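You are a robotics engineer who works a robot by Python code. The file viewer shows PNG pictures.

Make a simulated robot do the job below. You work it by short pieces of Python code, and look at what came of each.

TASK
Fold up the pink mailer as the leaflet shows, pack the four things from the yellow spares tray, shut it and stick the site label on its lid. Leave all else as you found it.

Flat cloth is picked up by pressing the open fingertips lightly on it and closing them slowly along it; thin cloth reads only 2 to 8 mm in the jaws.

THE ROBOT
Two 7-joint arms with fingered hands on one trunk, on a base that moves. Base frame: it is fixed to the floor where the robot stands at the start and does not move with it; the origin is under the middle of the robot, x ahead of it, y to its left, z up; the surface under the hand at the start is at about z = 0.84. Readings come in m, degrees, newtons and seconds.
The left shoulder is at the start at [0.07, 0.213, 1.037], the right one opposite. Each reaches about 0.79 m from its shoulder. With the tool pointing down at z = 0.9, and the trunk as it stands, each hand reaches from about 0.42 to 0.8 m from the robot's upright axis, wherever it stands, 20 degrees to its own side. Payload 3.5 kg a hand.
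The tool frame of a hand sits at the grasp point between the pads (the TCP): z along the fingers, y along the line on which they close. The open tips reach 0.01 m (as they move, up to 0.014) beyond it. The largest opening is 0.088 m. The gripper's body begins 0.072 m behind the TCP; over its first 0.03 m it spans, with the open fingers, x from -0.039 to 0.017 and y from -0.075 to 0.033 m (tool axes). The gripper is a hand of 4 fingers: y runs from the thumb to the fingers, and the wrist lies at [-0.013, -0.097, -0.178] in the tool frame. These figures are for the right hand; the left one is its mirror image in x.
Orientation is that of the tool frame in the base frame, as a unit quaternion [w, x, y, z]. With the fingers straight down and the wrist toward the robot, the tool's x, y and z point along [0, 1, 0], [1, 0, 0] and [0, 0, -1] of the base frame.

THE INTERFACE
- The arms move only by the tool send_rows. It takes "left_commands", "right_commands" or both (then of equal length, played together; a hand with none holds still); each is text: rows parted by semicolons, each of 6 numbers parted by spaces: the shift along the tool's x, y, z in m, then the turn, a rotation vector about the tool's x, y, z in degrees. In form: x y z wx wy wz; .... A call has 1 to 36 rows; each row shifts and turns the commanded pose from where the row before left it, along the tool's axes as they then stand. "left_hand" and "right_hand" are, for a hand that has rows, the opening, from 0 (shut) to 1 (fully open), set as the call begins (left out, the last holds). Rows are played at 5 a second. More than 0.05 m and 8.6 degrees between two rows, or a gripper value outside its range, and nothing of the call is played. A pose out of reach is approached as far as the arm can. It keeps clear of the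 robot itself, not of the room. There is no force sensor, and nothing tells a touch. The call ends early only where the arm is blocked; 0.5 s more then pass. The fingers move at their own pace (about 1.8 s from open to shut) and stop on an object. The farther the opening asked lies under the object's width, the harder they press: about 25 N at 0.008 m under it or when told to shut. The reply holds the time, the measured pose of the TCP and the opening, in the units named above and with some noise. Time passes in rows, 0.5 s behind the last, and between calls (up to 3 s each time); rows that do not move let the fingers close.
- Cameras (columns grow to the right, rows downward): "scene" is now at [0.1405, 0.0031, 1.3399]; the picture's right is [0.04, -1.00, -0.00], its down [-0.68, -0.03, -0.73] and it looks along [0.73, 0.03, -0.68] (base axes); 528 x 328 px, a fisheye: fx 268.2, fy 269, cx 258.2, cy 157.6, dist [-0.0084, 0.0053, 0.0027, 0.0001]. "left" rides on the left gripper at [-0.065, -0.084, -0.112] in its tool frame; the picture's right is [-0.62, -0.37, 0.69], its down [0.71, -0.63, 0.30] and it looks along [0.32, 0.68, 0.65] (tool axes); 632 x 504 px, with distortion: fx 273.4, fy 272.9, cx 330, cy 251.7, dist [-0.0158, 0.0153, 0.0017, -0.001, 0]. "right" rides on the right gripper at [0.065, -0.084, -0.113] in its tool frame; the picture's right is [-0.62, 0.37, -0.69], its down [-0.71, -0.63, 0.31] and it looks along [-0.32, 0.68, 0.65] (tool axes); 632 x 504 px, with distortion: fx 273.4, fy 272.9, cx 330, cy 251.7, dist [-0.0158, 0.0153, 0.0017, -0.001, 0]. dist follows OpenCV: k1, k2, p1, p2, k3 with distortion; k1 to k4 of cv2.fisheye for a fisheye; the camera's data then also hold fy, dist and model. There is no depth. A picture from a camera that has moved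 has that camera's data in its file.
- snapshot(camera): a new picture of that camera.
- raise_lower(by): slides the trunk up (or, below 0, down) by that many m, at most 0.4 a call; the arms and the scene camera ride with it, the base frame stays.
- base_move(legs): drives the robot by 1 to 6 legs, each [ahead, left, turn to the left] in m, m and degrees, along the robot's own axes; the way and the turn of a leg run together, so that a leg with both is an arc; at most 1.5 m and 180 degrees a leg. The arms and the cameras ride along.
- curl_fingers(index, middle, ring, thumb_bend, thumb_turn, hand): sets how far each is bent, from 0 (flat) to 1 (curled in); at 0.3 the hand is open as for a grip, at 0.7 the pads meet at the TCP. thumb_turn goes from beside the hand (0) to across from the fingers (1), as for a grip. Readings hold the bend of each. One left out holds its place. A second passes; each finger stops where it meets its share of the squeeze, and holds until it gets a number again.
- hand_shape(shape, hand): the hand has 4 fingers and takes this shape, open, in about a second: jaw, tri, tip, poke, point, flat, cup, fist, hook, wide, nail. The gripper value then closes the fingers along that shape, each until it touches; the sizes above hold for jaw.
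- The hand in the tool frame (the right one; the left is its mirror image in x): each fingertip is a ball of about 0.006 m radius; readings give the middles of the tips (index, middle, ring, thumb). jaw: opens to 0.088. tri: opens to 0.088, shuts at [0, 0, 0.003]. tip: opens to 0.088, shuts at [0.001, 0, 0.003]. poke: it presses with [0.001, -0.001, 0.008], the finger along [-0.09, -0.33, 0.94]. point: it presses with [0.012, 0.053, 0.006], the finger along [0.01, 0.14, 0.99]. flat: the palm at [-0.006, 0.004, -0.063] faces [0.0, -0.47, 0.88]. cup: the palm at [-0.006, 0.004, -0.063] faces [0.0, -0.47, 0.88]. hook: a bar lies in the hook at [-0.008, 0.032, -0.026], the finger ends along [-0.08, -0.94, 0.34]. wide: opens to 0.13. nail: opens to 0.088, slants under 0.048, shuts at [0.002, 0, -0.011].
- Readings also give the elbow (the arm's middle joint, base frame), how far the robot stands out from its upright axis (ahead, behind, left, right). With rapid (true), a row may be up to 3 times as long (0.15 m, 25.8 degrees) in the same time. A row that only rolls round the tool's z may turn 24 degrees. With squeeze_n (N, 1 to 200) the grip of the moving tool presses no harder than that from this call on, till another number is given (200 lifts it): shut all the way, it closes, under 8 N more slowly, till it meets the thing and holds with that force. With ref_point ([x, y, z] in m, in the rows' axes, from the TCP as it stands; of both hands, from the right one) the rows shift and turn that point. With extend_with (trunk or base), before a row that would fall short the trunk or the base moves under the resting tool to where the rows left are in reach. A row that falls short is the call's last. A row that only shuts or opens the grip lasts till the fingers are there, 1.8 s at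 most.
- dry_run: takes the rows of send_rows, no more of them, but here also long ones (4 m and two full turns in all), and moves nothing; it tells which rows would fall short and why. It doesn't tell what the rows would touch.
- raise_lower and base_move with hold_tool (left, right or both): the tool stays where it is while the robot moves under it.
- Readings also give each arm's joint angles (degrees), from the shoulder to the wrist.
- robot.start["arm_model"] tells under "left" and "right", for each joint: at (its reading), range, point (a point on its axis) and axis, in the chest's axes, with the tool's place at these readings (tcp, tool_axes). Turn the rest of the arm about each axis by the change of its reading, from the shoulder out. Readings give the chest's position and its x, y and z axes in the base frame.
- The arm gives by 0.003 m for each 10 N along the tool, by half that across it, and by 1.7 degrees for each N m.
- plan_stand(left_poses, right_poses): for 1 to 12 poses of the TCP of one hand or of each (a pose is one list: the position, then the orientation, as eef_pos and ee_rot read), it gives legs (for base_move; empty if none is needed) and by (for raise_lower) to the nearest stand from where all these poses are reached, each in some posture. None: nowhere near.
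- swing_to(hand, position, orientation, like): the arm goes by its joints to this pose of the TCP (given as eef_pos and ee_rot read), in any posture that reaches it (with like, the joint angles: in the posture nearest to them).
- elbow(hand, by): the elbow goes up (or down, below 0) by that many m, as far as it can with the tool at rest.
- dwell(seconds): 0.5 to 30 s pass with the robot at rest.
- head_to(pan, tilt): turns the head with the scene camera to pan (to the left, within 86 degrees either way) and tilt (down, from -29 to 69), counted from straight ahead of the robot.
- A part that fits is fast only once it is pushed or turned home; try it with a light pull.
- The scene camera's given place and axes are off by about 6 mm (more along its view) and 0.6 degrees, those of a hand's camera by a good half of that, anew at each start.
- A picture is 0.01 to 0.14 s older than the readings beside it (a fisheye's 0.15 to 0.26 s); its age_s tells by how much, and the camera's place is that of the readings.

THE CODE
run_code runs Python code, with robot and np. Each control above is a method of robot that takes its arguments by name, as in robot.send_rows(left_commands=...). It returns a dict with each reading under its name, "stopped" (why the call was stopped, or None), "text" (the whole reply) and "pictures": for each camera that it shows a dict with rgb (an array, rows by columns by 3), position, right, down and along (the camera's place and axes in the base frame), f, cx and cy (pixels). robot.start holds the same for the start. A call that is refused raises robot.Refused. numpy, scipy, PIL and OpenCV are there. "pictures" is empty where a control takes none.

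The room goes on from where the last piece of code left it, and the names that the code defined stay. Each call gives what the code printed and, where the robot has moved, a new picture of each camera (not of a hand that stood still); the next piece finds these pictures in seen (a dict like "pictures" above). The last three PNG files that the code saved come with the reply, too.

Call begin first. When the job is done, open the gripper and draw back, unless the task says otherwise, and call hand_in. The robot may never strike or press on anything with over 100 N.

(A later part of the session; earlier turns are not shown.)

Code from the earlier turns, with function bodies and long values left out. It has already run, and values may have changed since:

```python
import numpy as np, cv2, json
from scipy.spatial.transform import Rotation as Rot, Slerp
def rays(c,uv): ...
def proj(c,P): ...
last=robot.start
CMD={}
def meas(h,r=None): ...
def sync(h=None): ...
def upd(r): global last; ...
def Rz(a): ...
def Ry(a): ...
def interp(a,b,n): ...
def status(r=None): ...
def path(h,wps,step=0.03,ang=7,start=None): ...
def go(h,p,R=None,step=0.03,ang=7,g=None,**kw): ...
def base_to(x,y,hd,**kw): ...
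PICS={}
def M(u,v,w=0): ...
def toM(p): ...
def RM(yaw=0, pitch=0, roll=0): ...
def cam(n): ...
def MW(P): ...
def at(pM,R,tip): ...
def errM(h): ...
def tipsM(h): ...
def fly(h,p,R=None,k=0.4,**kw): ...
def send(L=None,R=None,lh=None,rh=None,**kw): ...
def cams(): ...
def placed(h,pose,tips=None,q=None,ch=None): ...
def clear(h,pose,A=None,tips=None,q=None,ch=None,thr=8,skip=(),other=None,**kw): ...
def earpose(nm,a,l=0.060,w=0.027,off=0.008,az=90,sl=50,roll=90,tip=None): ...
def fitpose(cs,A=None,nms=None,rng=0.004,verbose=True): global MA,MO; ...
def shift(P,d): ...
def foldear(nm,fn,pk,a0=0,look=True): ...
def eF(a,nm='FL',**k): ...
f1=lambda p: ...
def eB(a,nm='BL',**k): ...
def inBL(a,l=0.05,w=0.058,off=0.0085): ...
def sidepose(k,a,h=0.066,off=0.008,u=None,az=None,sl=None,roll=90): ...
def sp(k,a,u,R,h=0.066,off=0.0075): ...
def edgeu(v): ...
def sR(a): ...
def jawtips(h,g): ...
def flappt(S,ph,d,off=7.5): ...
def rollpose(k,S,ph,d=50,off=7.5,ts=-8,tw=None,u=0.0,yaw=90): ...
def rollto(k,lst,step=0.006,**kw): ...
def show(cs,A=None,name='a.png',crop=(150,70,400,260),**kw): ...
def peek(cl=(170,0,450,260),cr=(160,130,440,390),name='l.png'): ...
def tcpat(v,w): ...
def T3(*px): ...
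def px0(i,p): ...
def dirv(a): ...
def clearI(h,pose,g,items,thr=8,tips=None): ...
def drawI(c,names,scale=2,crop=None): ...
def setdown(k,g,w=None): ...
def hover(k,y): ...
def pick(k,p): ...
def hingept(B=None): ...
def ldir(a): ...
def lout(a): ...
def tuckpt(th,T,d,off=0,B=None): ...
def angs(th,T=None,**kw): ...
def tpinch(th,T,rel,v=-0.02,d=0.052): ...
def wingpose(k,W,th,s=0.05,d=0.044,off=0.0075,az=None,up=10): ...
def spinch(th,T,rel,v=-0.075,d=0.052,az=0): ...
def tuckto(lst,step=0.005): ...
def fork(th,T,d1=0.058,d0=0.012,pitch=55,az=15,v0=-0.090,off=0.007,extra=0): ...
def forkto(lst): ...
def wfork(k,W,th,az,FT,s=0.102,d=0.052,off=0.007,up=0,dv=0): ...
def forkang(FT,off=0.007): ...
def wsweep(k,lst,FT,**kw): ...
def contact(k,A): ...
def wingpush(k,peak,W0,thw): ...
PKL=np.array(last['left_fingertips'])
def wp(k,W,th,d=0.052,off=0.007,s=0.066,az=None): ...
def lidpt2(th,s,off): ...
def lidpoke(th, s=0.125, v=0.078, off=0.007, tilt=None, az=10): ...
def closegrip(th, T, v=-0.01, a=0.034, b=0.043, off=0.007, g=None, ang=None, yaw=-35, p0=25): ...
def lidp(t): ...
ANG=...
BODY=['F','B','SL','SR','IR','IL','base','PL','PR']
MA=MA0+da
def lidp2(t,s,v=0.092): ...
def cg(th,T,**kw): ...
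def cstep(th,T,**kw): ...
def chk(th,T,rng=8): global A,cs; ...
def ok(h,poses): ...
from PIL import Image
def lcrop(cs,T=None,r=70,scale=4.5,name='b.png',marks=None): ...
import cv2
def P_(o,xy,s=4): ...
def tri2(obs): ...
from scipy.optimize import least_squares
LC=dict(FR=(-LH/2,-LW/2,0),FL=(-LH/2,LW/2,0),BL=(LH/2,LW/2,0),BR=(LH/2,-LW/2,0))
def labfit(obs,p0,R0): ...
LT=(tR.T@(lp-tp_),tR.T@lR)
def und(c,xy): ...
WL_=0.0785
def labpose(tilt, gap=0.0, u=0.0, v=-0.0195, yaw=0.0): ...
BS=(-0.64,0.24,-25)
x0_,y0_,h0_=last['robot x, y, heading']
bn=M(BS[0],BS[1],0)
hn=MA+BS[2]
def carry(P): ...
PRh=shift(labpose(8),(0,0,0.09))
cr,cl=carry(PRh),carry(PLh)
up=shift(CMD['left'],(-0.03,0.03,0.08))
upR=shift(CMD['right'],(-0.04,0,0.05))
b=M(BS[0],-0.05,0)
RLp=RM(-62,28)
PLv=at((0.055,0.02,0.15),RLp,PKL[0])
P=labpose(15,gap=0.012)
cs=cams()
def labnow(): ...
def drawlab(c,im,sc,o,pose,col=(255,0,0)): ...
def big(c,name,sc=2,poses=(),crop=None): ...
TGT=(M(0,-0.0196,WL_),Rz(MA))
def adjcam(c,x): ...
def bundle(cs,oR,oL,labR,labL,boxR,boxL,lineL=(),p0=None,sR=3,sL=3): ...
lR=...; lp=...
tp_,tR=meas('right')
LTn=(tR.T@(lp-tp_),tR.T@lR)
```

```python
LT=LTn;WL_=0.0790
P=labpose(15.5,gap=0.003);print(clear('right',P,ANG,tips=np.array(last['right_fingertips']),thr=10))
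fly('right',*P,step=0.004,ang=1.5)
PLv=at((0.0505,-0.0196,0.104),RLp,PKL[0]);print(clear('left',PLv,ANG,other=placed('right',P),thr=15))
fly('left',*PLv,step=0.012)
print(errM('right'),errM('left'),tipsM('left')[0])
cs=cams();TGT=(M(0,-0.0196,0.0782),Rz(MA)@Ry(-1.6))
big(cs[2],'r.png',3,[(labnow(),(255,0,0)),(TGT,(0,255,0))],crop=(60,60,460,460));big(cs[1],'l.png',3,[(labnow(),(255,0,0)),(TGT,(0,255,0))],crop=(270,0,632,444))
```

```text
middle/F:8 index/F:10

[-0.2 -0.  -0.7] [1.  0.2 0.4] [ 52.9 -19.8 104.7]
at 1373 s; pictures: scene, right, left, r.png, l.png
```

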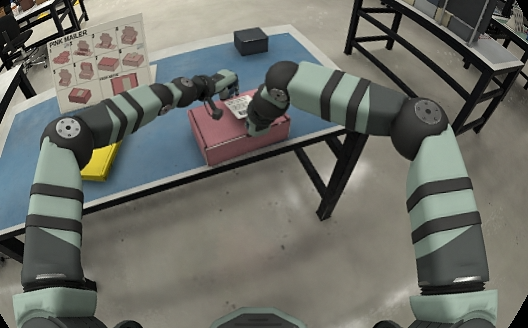

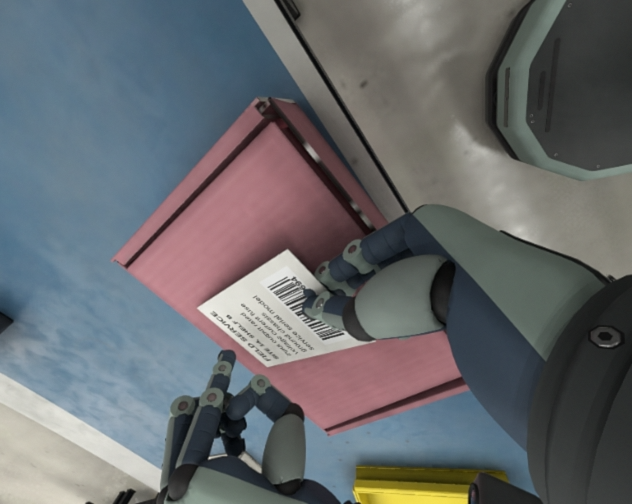

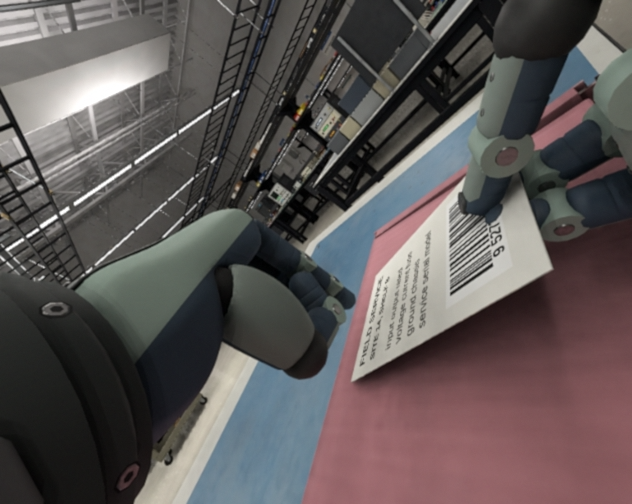

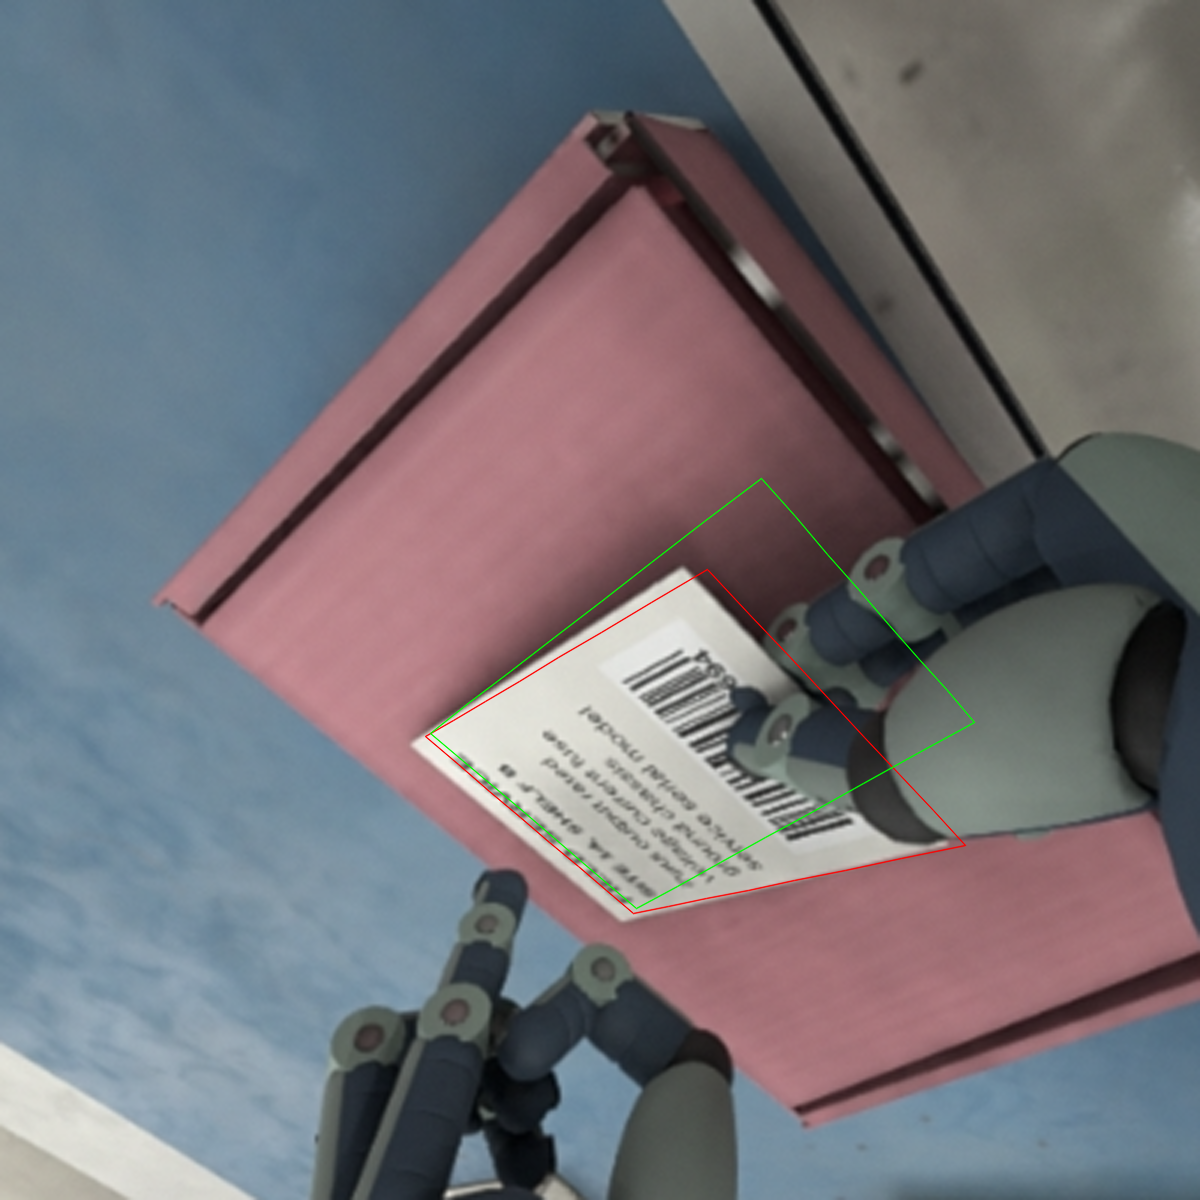

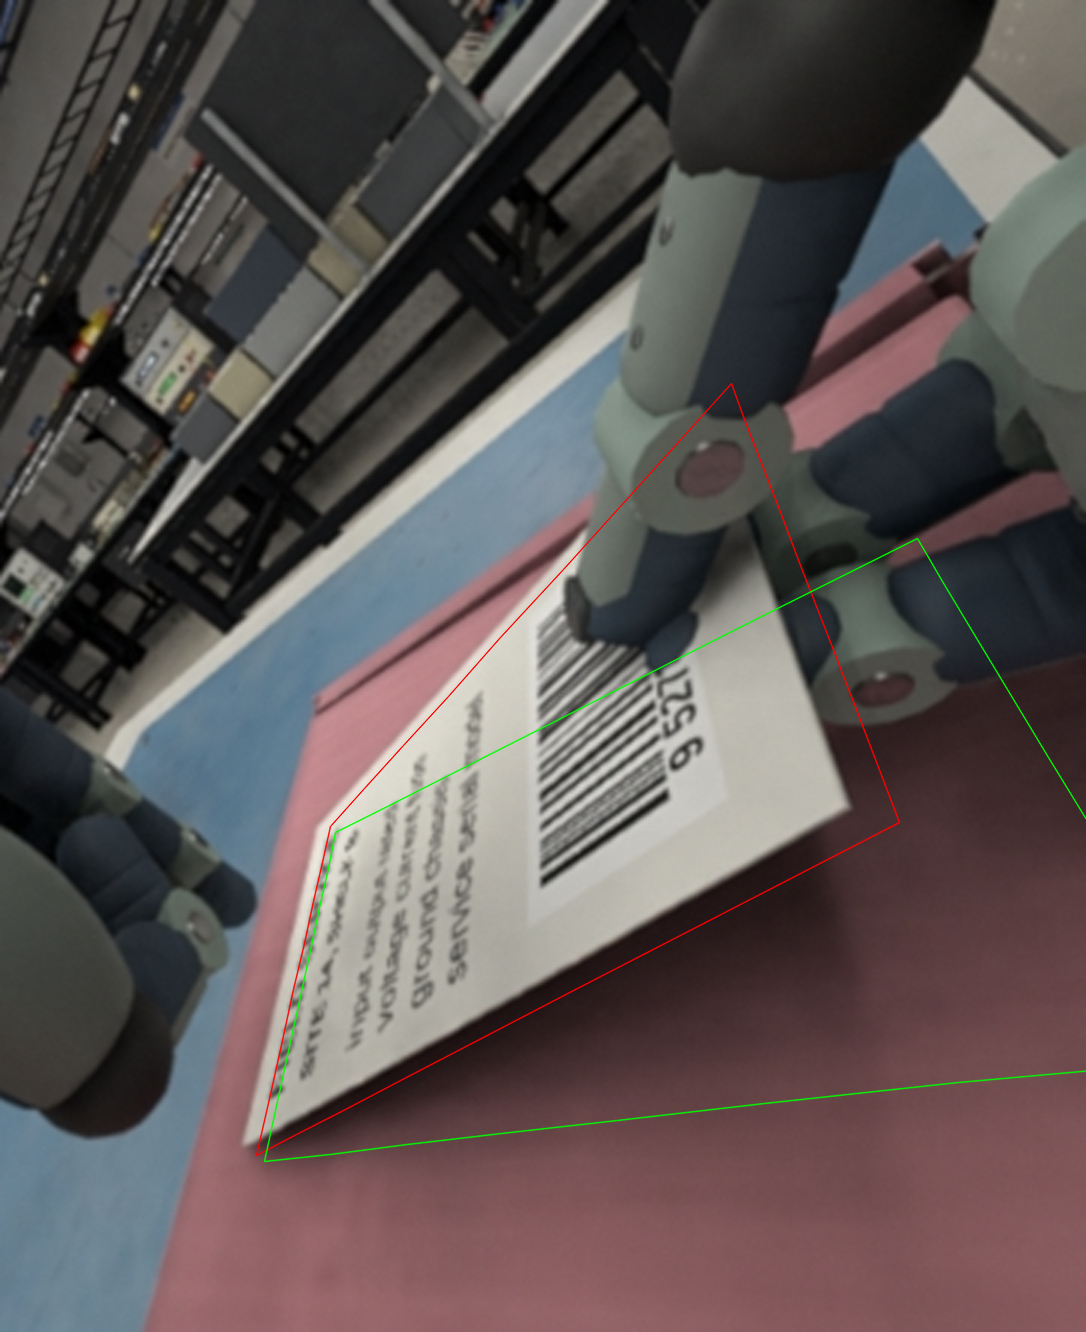

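```python
lp,lR,BX=bundle(cs,(60,60),(270,0),dict(FR=(684,567),BR=(410,743),BL=(622,922)),dict(BL=(243,1146),FL=(851,806),BR=(319,825)),
  dict(oBR=(153,602),lBR=(202,627),lFR=(638,185),lBL=(795,1109),oBL=(804,1128),oFR=(589,113)),dict(lBR=(316,713),oBR=(314,697)),[(146,1328),(205,1100)])
tp_,tR=meas('right');LTn=(tR.T@(lp-tp_),tR.T@lR);print((LTn[0]*1000).round(1),LTn[1].round(3))
# left fingertip seen by the right camera
print(proj(cs[2],MW(tipsM('left')[[0]]/1000)),P_((60,60),(503,893),3))
```

```text
rms 0.61 camR [-0.8  0.4 -0.9] [-0.02  0.13  0.01] camL [-1.2  0.2 -0.7] [-0.06  0.04  0.13]
{'lBR': [77.0, -112.3, 80.4], 'lFR': [-76.6, -112.3, 75.5], 'oBR': [80.0, -123.8, 80.3], 'oFR': [-80.0, -123.8, 80.3]}
label {'FR': [-51.0, -59.7, 111.1], 'FL': [-51.6, 15.8, 111.6], 'BL': [58.1, 16.8, 82.6], 'BR': [58.7, -58.7, 82.1]} [ 0.5 14.8  0.4]
[-3.5 -4.7 46.8] [[-0.032 -0.999  0.018]
 [-0.086 -0.015 -0.996]
 [ 0.996 -0.033 -0.085]]
[[227.9043 357.806 ]] [227.3333 357.3333]
at 1373 s; pictures: none, as the robot has not moved
```

```python
p,R=CMD['right'];far=M(0.0584,-0.021,0.0823);Rr=Rz(-0.5)
p2=far+Rr@(p-far)+Rz(MA)@np.array([-0.0016,0.0014,0]);go('right',p2,Rr@R)
go('right',*shift(CMD['right'],(0,0,-0.0030)),step=0.001);print(errM('right'))
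for w in (0.092,0.089,0.087,0.085):
    go('left',*at((0.0495,-0.0196,w),RLp,PKL[0]),step=0.003);print(w,errM('left'),tipsM('left')[0])
cs=cams()
big(cs[2],'r.png',3,[(TGT,(0,255,0))],crop=(60,60,460,460));big(cs[1],'l.png',3,[(TGT,(0,255,0))],crop=(270,0,632,444))
```

```text
[ 0.5 -0.7  0.9]
0.092 [-1.1  0.5 -1.5] [ 49.1 -19.6  90.5]
0.089 [-0.2  1.2 -1. ] [ 50.  -18.9  88. ]
0.087 [-0.2  0.3  1.7] [ 50.1 -19.8  88.7]
0.085 [0.3 0.4 3.2] [ 50.5 -19.7  88.2]
at 1377 s; pictures: scene, left, r.png, l.png
```

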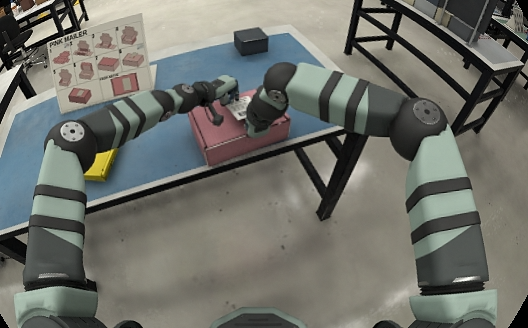

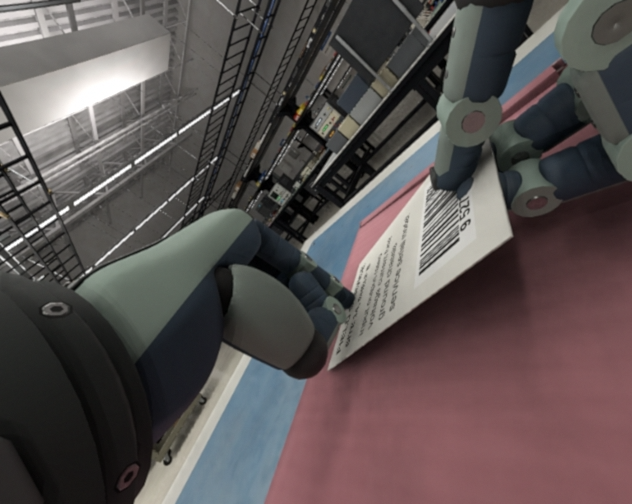

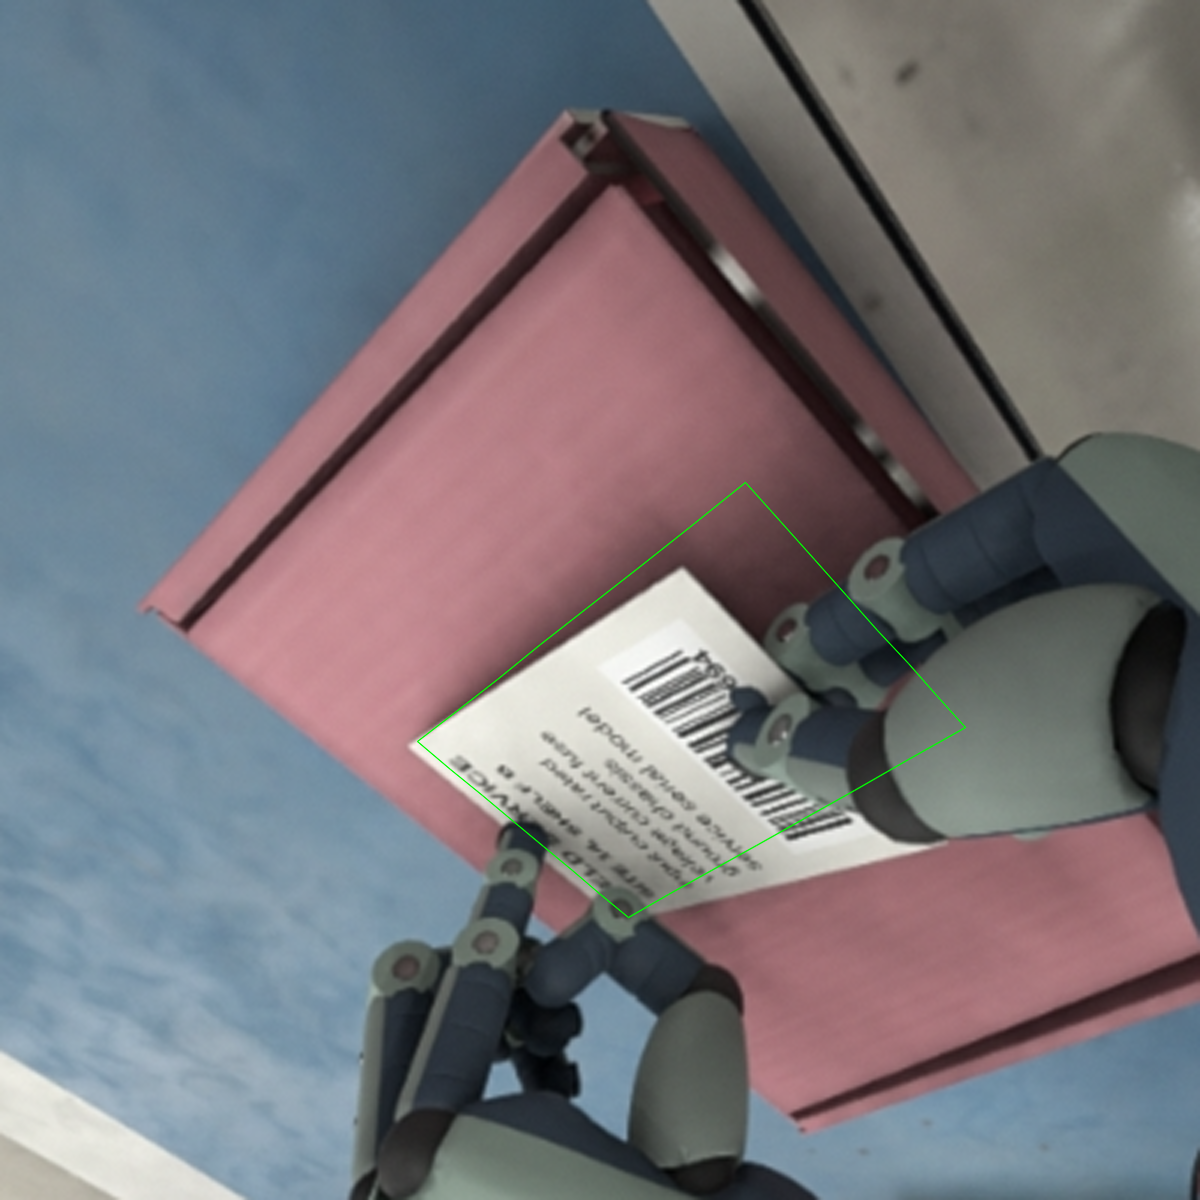

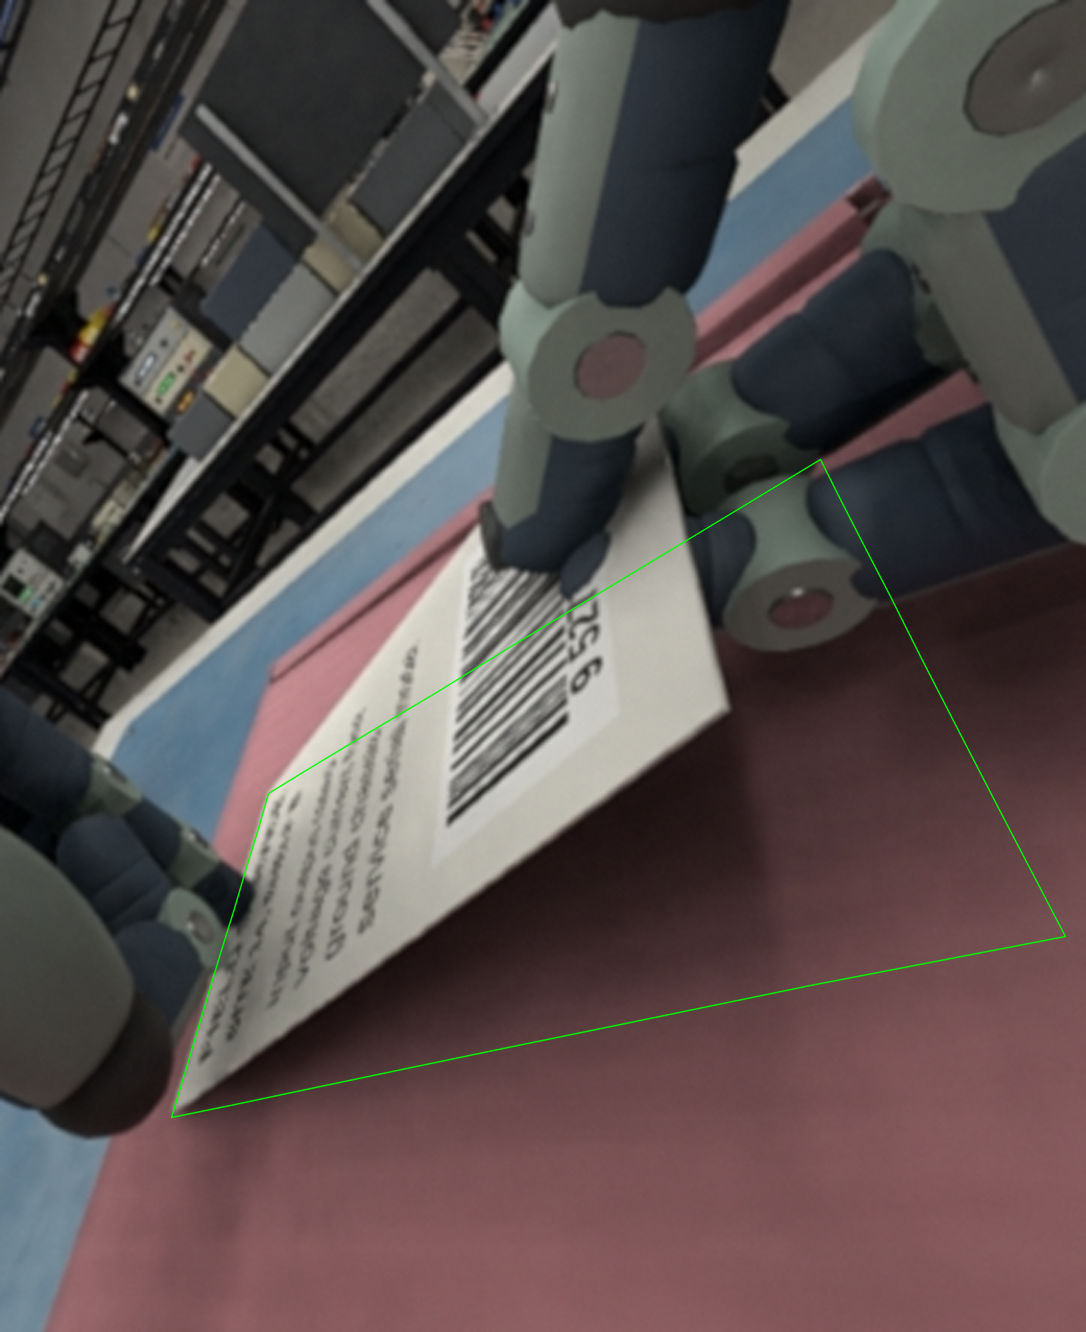

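```python
P=shift(CMD['right'],(0,0,0.003))
send(R=interp(CMD['right'],P,3)+[P]*3 if False else path('right',[P],0.001)+[P]*3,rh=0.13)
print(last['right_fingertips'],errM('right'),errM('left'))
c1=cam('left')
go('right',*shift(CMD['right'],(-0.022,0,0.0)),step=0.002)
print(errM('right'),errM('left'),tipsM('left')[0])
cs=cams();big(c1,'l0.png',2,[(TGT,(0,255,0))],crop=(270,0,632,444))
big(cs[2],'r.png',3,[(TGT,(0,255,0))],crop=(60,60,460,460));big(cs[1],'l.png',2,[(TGT,(0,255,0))],crop=(270,0,632,444))
```

```text
[[0.0072, 0.0113, 0.0032], [-0.0089, 0.0115, 0.0027], [-0.0207, -0.0065, -0.0475], [-0.0001, -0.0126, 0.003]] [0.8 0.1 0.9] [0.2 0.1 1.7]
[0.2 0.9 0.6] [ 0.2 -0.1 -0.4] [ 50.9 -21.2  83.9]
at 1382 s; pictures: scene, right, l0.png, r.png, l.png
```

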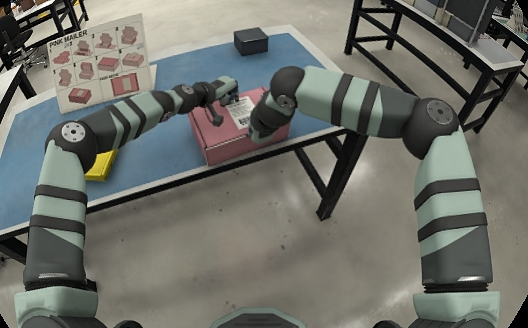

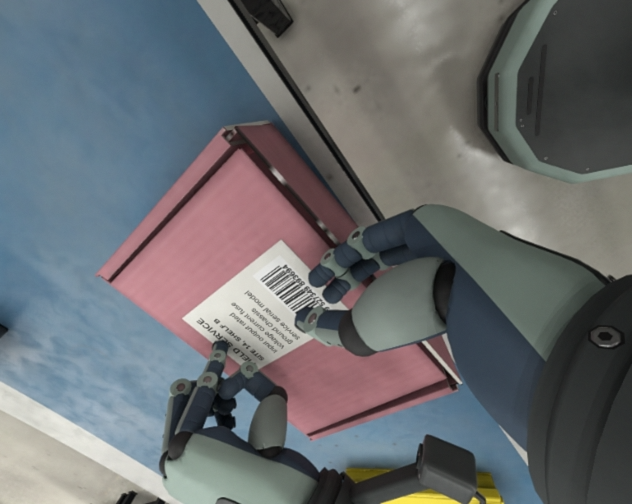

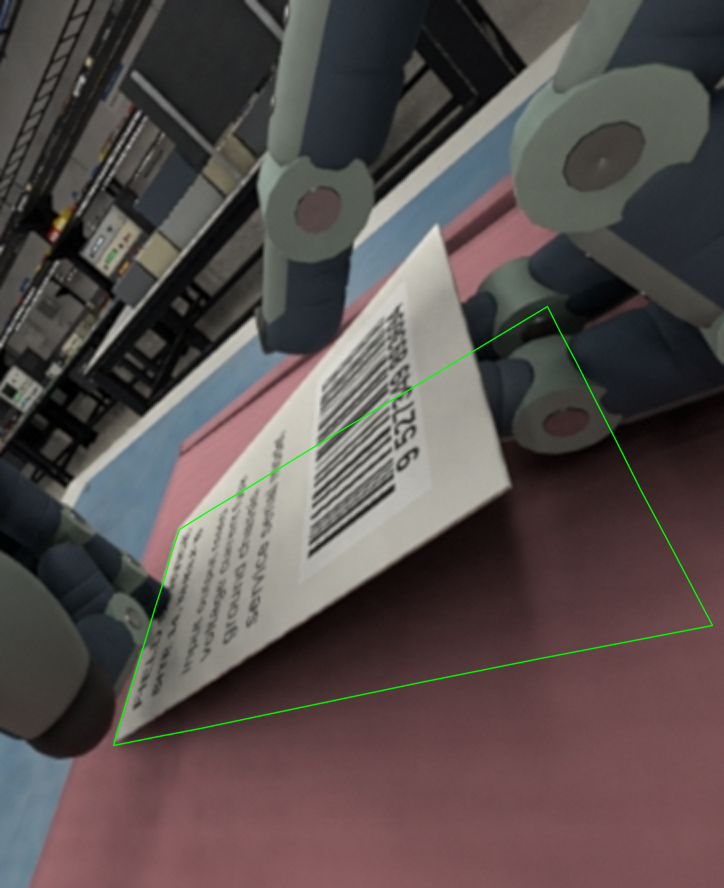

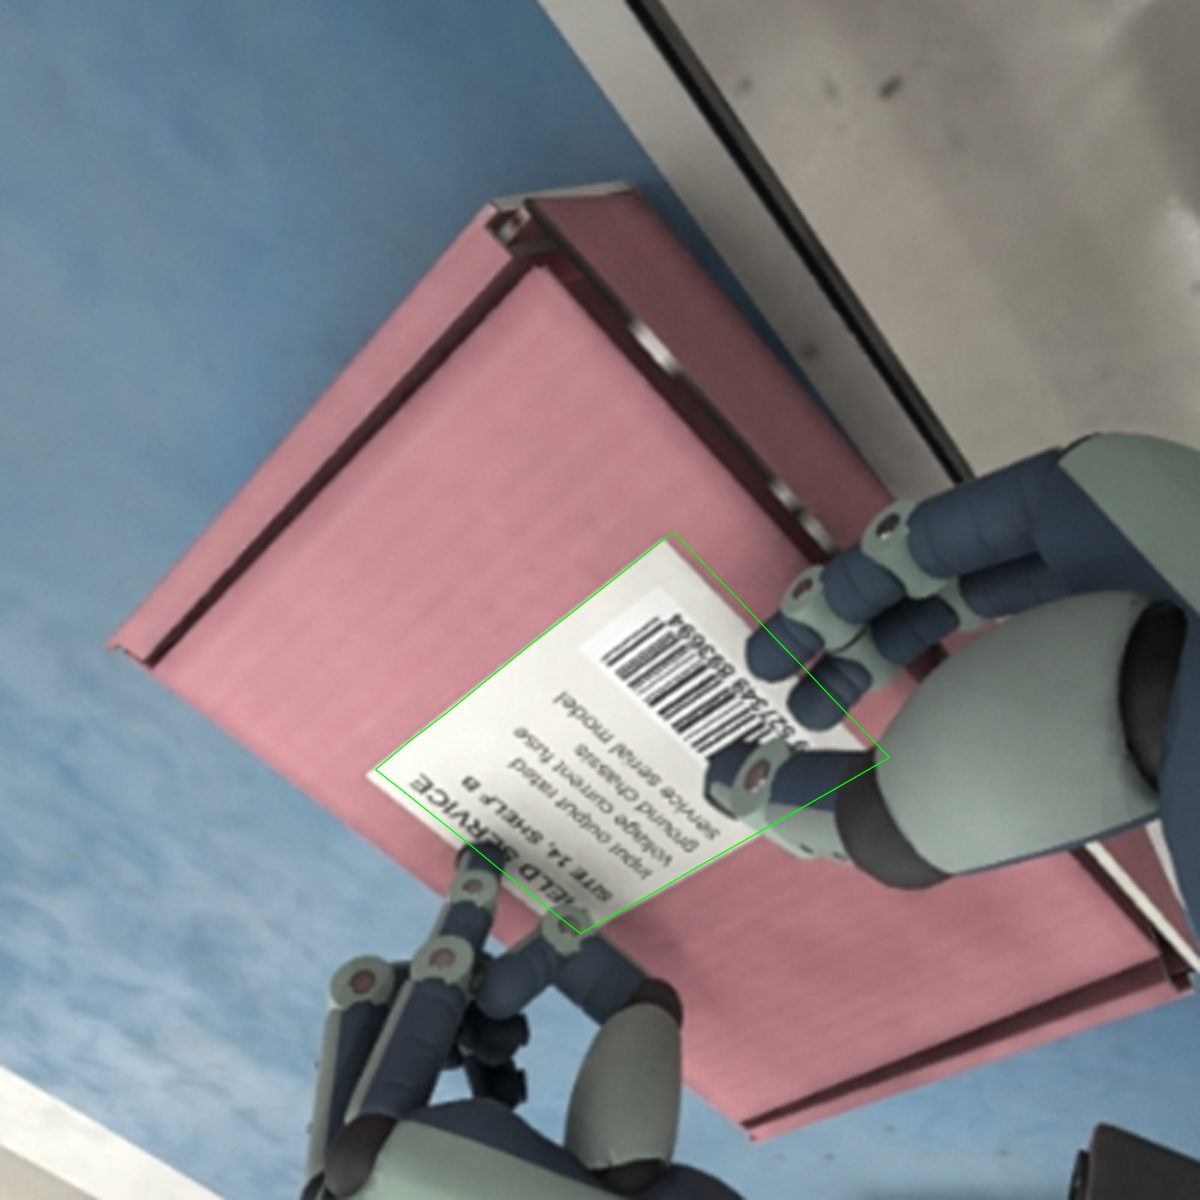

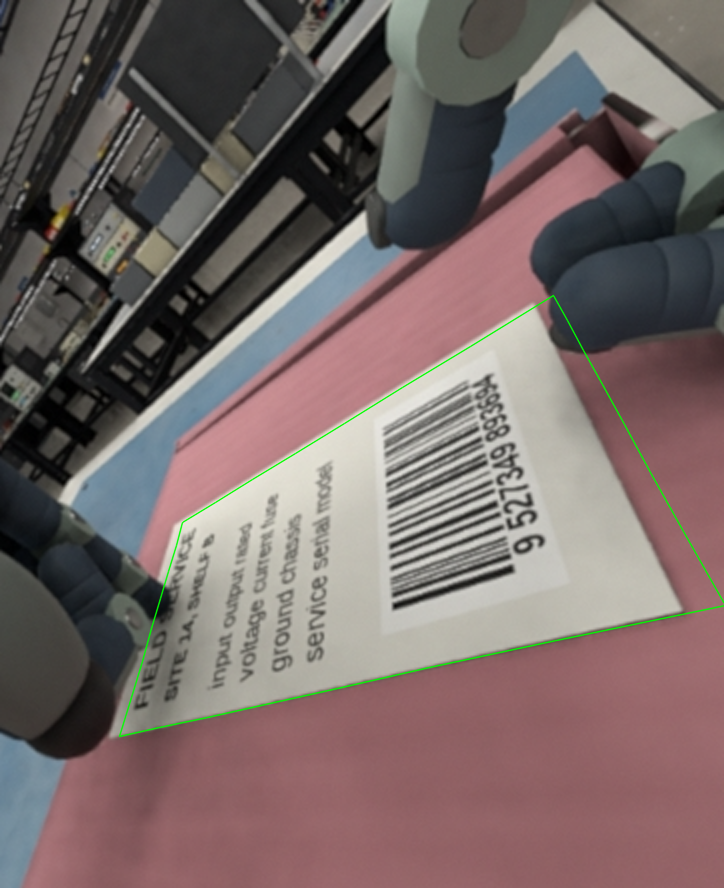

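```python
P1=shift(CMD['right'],(-0.01,0,0.03));P2=(M(-0.06,-0.15,0.17),Rz(15)@CMD['right'][1])
if ok('right',[P1,P2]): fly('right',*P1,step=0.01);fly('right',*P2,step=0.02)
go('left',*shift(CMD['left'],(0,0,0.012)),step=0.003)
def wl(u): return 0.0782+0.028*u+0.0065
othr=placed('right',CMD['right'])
pts_=[(0.0,-0.0196),(-0.042,-0.0196),(-0.042,0.006),(-0.042,-0.045),(0.0,-0.045),(0.042,-0.045),(0.042,0.006),(0.0,0.006)]
for u,v in pts_: print((u,v),clear('left',at((u,v,wl(u)-0.004),RLp,PKL[0]),ANG,other=othr,thr=8))
print(ok('left',[at((u,v,wl(u)),RLp,PKL[0]) for u,v in pts_]))
def dab(u,v,d=0.004,hold=3):
    fly('left',*at((u,v,wl(u)+0.009),RLp,PKL[0]),step=0.015)
    P=at((u,v,wl(u)-d),RLp,PKL[0]);send(L=path('left',[P],0.003)+[P]*hold);print((u,v),errM('left'),tipsM('left')[0])
    go('left',*at((u,v,wl(u)+0.009),RLp,PKL[0]),step=0.005)
dab(0,-0.0196,hold=8)
cs=cams();big(cs[2],'r.png',2,[(TGT,(0,255,0))]);big(cs[1],'l.png',2,[(TGT,(0,255,0))],crop=(270,0,632,504))
```

```text
every row is in reach
(0.0, -0.0196) index/L:-5 thumb/L:8
(-0.042, -0.0196) index/L:-5 thumb/L:7
(-0.042, 0.006) index/L:-5 thumb/L:7
(-0.042, -0.045) index/L:-5 thumb/L:7
(0.0, -0.045) index/L:-5 thumb/L:8
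(0.042, -0.045) index/L:-4
(0.042, 0.006) index/L:-4
(0.0, 0.006) index/L:-5 thumb/L:8
every row is in reach
True
(0, -0.0196) [-1.3 -0.2  3.2] [ -0.9 -21.6  84. ]
at 1392 s; pictures: scene, right, left, r.png, l.png
```

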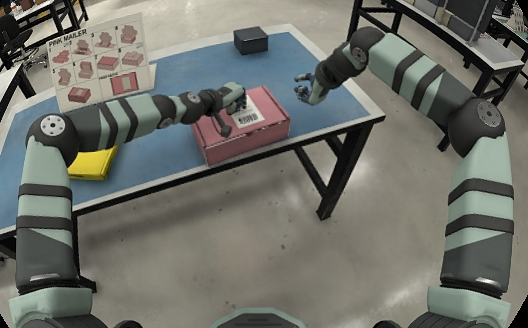

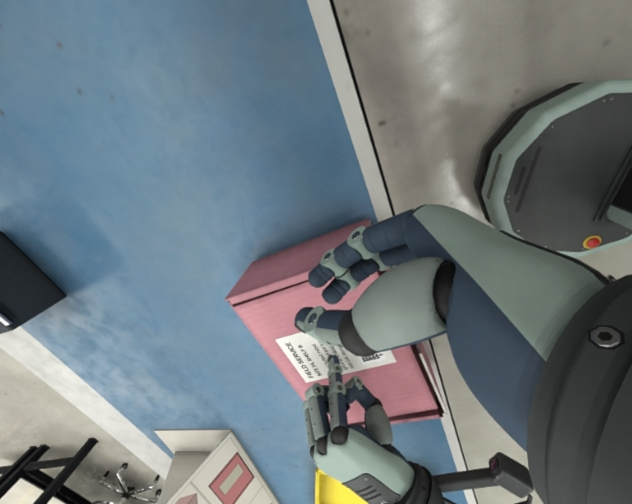

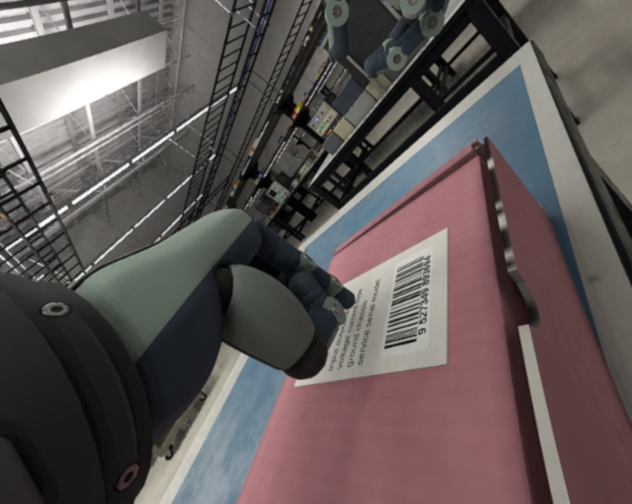

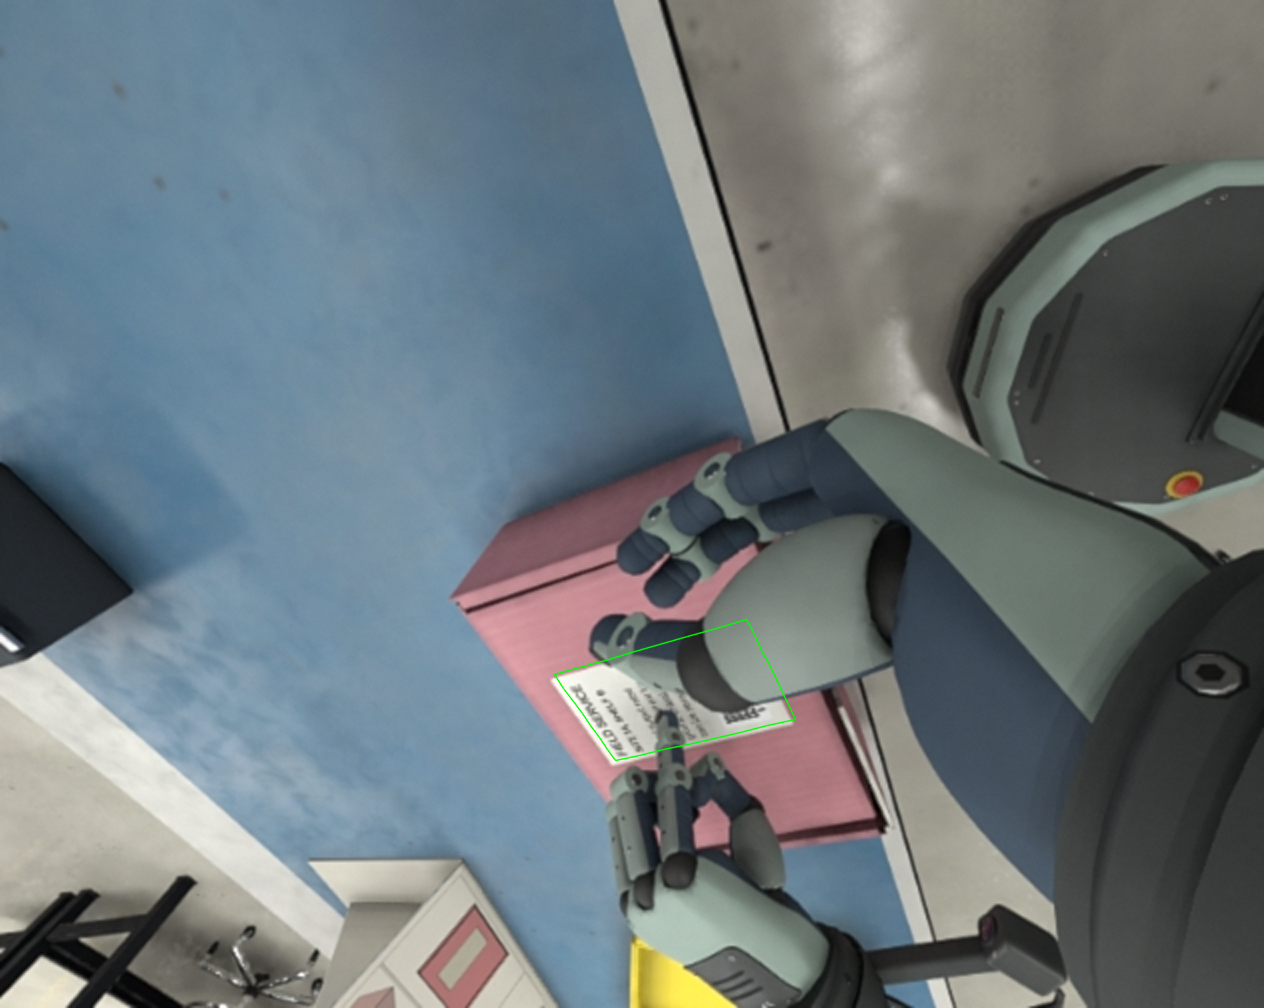

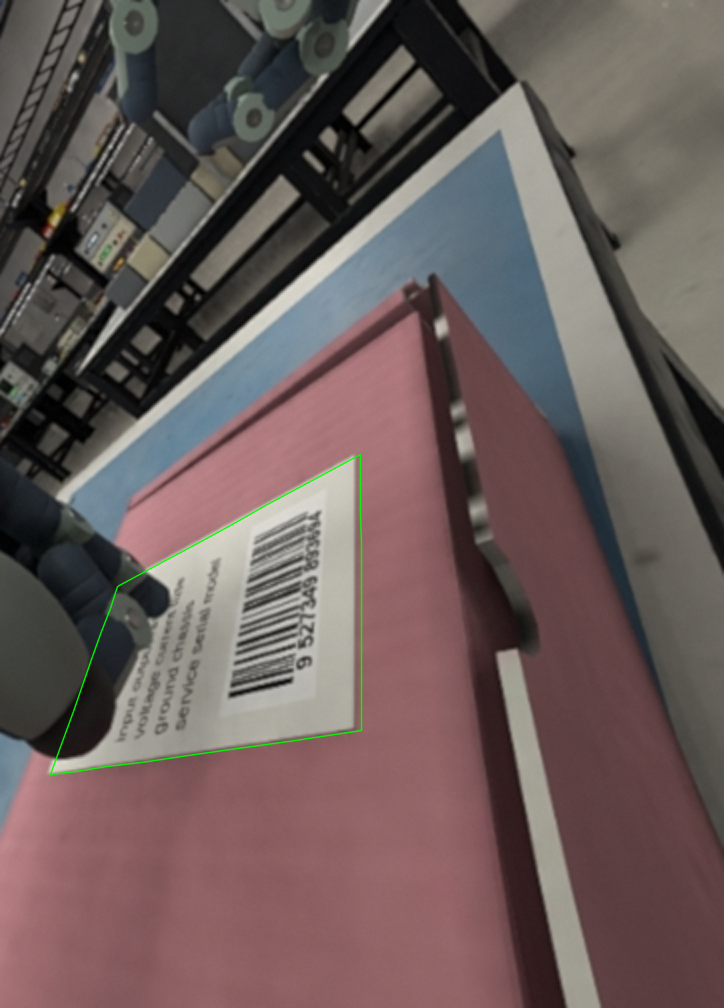

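```python
for u,v in [(-0.022,-0.0196),(-0.045,-0.0196),(-0.045,0.008),(-0.022,0.006),(0.0,0.008),(0.022,0.006),(0.046,0.008),(0.046,-0.0196),(0.046,-0.047),(0.022,-0.045),(0.0,-0.047),(-0.022,-0.045),(-0.045,-0.047),(0.022,-0.0196)]:
    dab(u+0.001,v,d=0.0045,hold=4)
cs=cams();big(cs[1],'l.png',2,[(TGT,(0,255,0))],crop=(270,0,632,504))
```

```text
(-0.020999999999999998, -0.0196) [-0.9  0.3  3.4] [-21.6 -20.8  82.9]
(-0.044, -0.0196) [-0.4  0.2  2. ] [-45.6 -18.2  80.2]
(-0.044, 0.008) [-1.   2.3  3.2] [-45.2   9.6  81.6]
(-0.020999999999999998, 0.006) [-1.6 -1.3  4.3] [-21.9   2.9  83.4]
(0.001, 0.008) [ 0.3 -1.   3.8] [ 1.1  6.3 84.2]
(0.023, 0.006) [0.6 0.1 3.1] [24.7  4.9 83.1]
(0.047, 0.008) [ 0.2 -1.6  4.1] [47.1  5.7 85. ]
(0.047, -0.0196) [-0.8 -0.5  3.1] [ 46.  -20.8  84. ]
(0.047, -0.047) [-0.3 -1.4  2.6] [ 47.8 -49.8  83.6]
(0.023, -0.045) [-0.5 -0.1  3.1] [ 23.  -45.9  83.4]
(0.001, -0.047) [ 0.4 -0.1  3.1] [  0.1 -46.   82.5]
(-0.020999999999999998, -0.045) [-1.1  0.6  3.8] [-22.5 -44.8  82.9]
(-0.044, -0.047) [-1.6 -0.9  4. ] [-45.1 -49.6  83.3]
(0.023, -0.0196) [ 0.  -0.3  4.1] [ 23.  -19.2  84. ]
at 1447 s; pictures: scene, left, l.png
```

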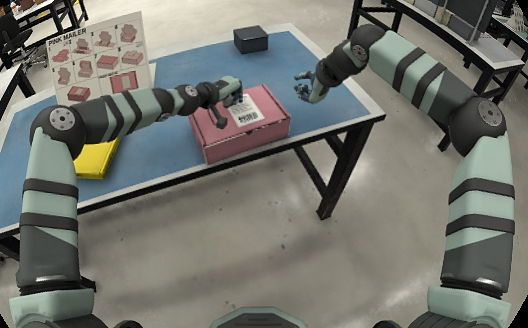

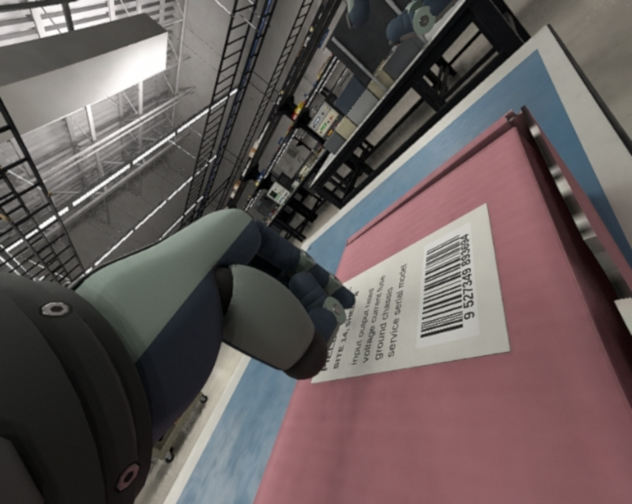

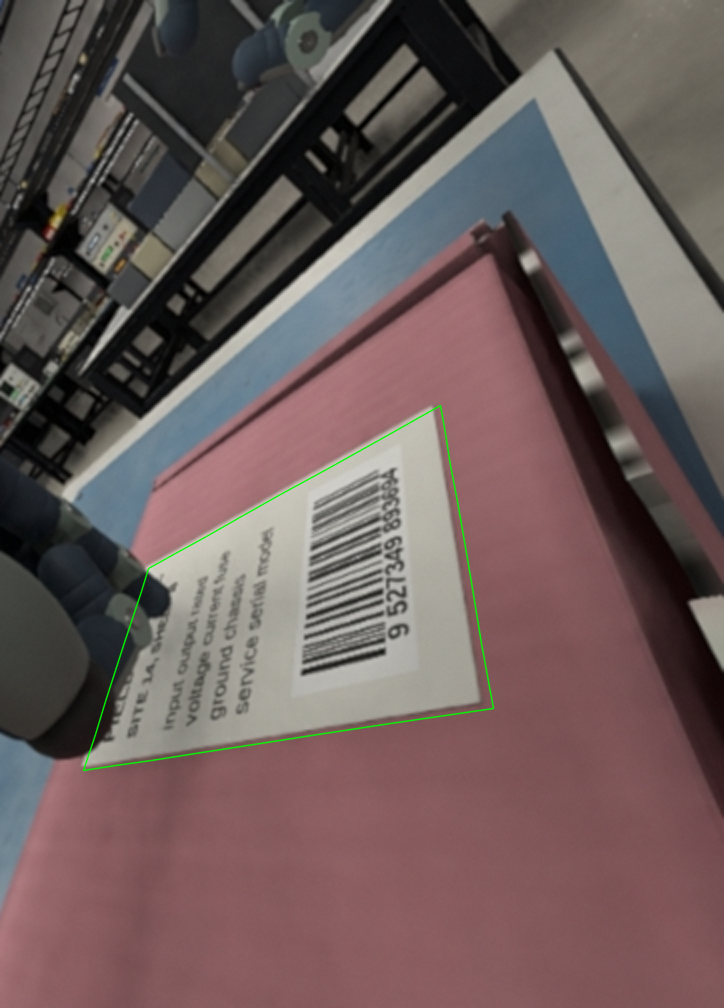

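```python
Pv=at((0.0,0.01,0.125),RLp,PKL[0])
fly('left',*Pv,step=0.01);fly('left',*Pv);upd(robot.dwell(seconds=0.6));c_a=cam('left');r_a=cam('right')
fly('left',*at((0,-0.0196,wl(0)+0.008),RLp,PKL[0]),step=0.012)
go('left',*at((0,-0.0196,wl(0)-0.003),RLp,PKL[0]),step=0.003);print(errM('left'),tipsM('left')[0])
go('left',*at((0,-0.0096,wl(0)-0.003),RLp,PKL[0]),step=0.0015);print(errM('left'),tipsM('left')[0])
go('left',*shift(CMD['left'],(0,0,0.012)),step=0.004)
fly('left',*Pv,step=0.01);fly('left',*Pv);upd(robot.dwell(seconds=0.6));c_b=cam('left');r_b=cam('right')
def side(a,b,crop,sc,name):
    Image.fromarray(np.hstack([cv2.resize(c['rgb'][crop[1]:crop[3],crop[0]:crop[2]],None,fx=sc,fy=sc,interpolation=cv2.INTER_CUBIC) for c in (a,b)])).save(name)
side(c_a,c_b,(330,130,600,480),2.4,'l.png');side(r_a,r_b,(215,210,455,450),2.7,'r.png')
```

```text
[0.3 0.2 1.4] [ -0.4 -19.2  82.9]
[ 0.3 -0.2  2.2] [  0.6 -11.6  83.6]
at 1458 s; pictures: scene, left, l.png, r.png
```

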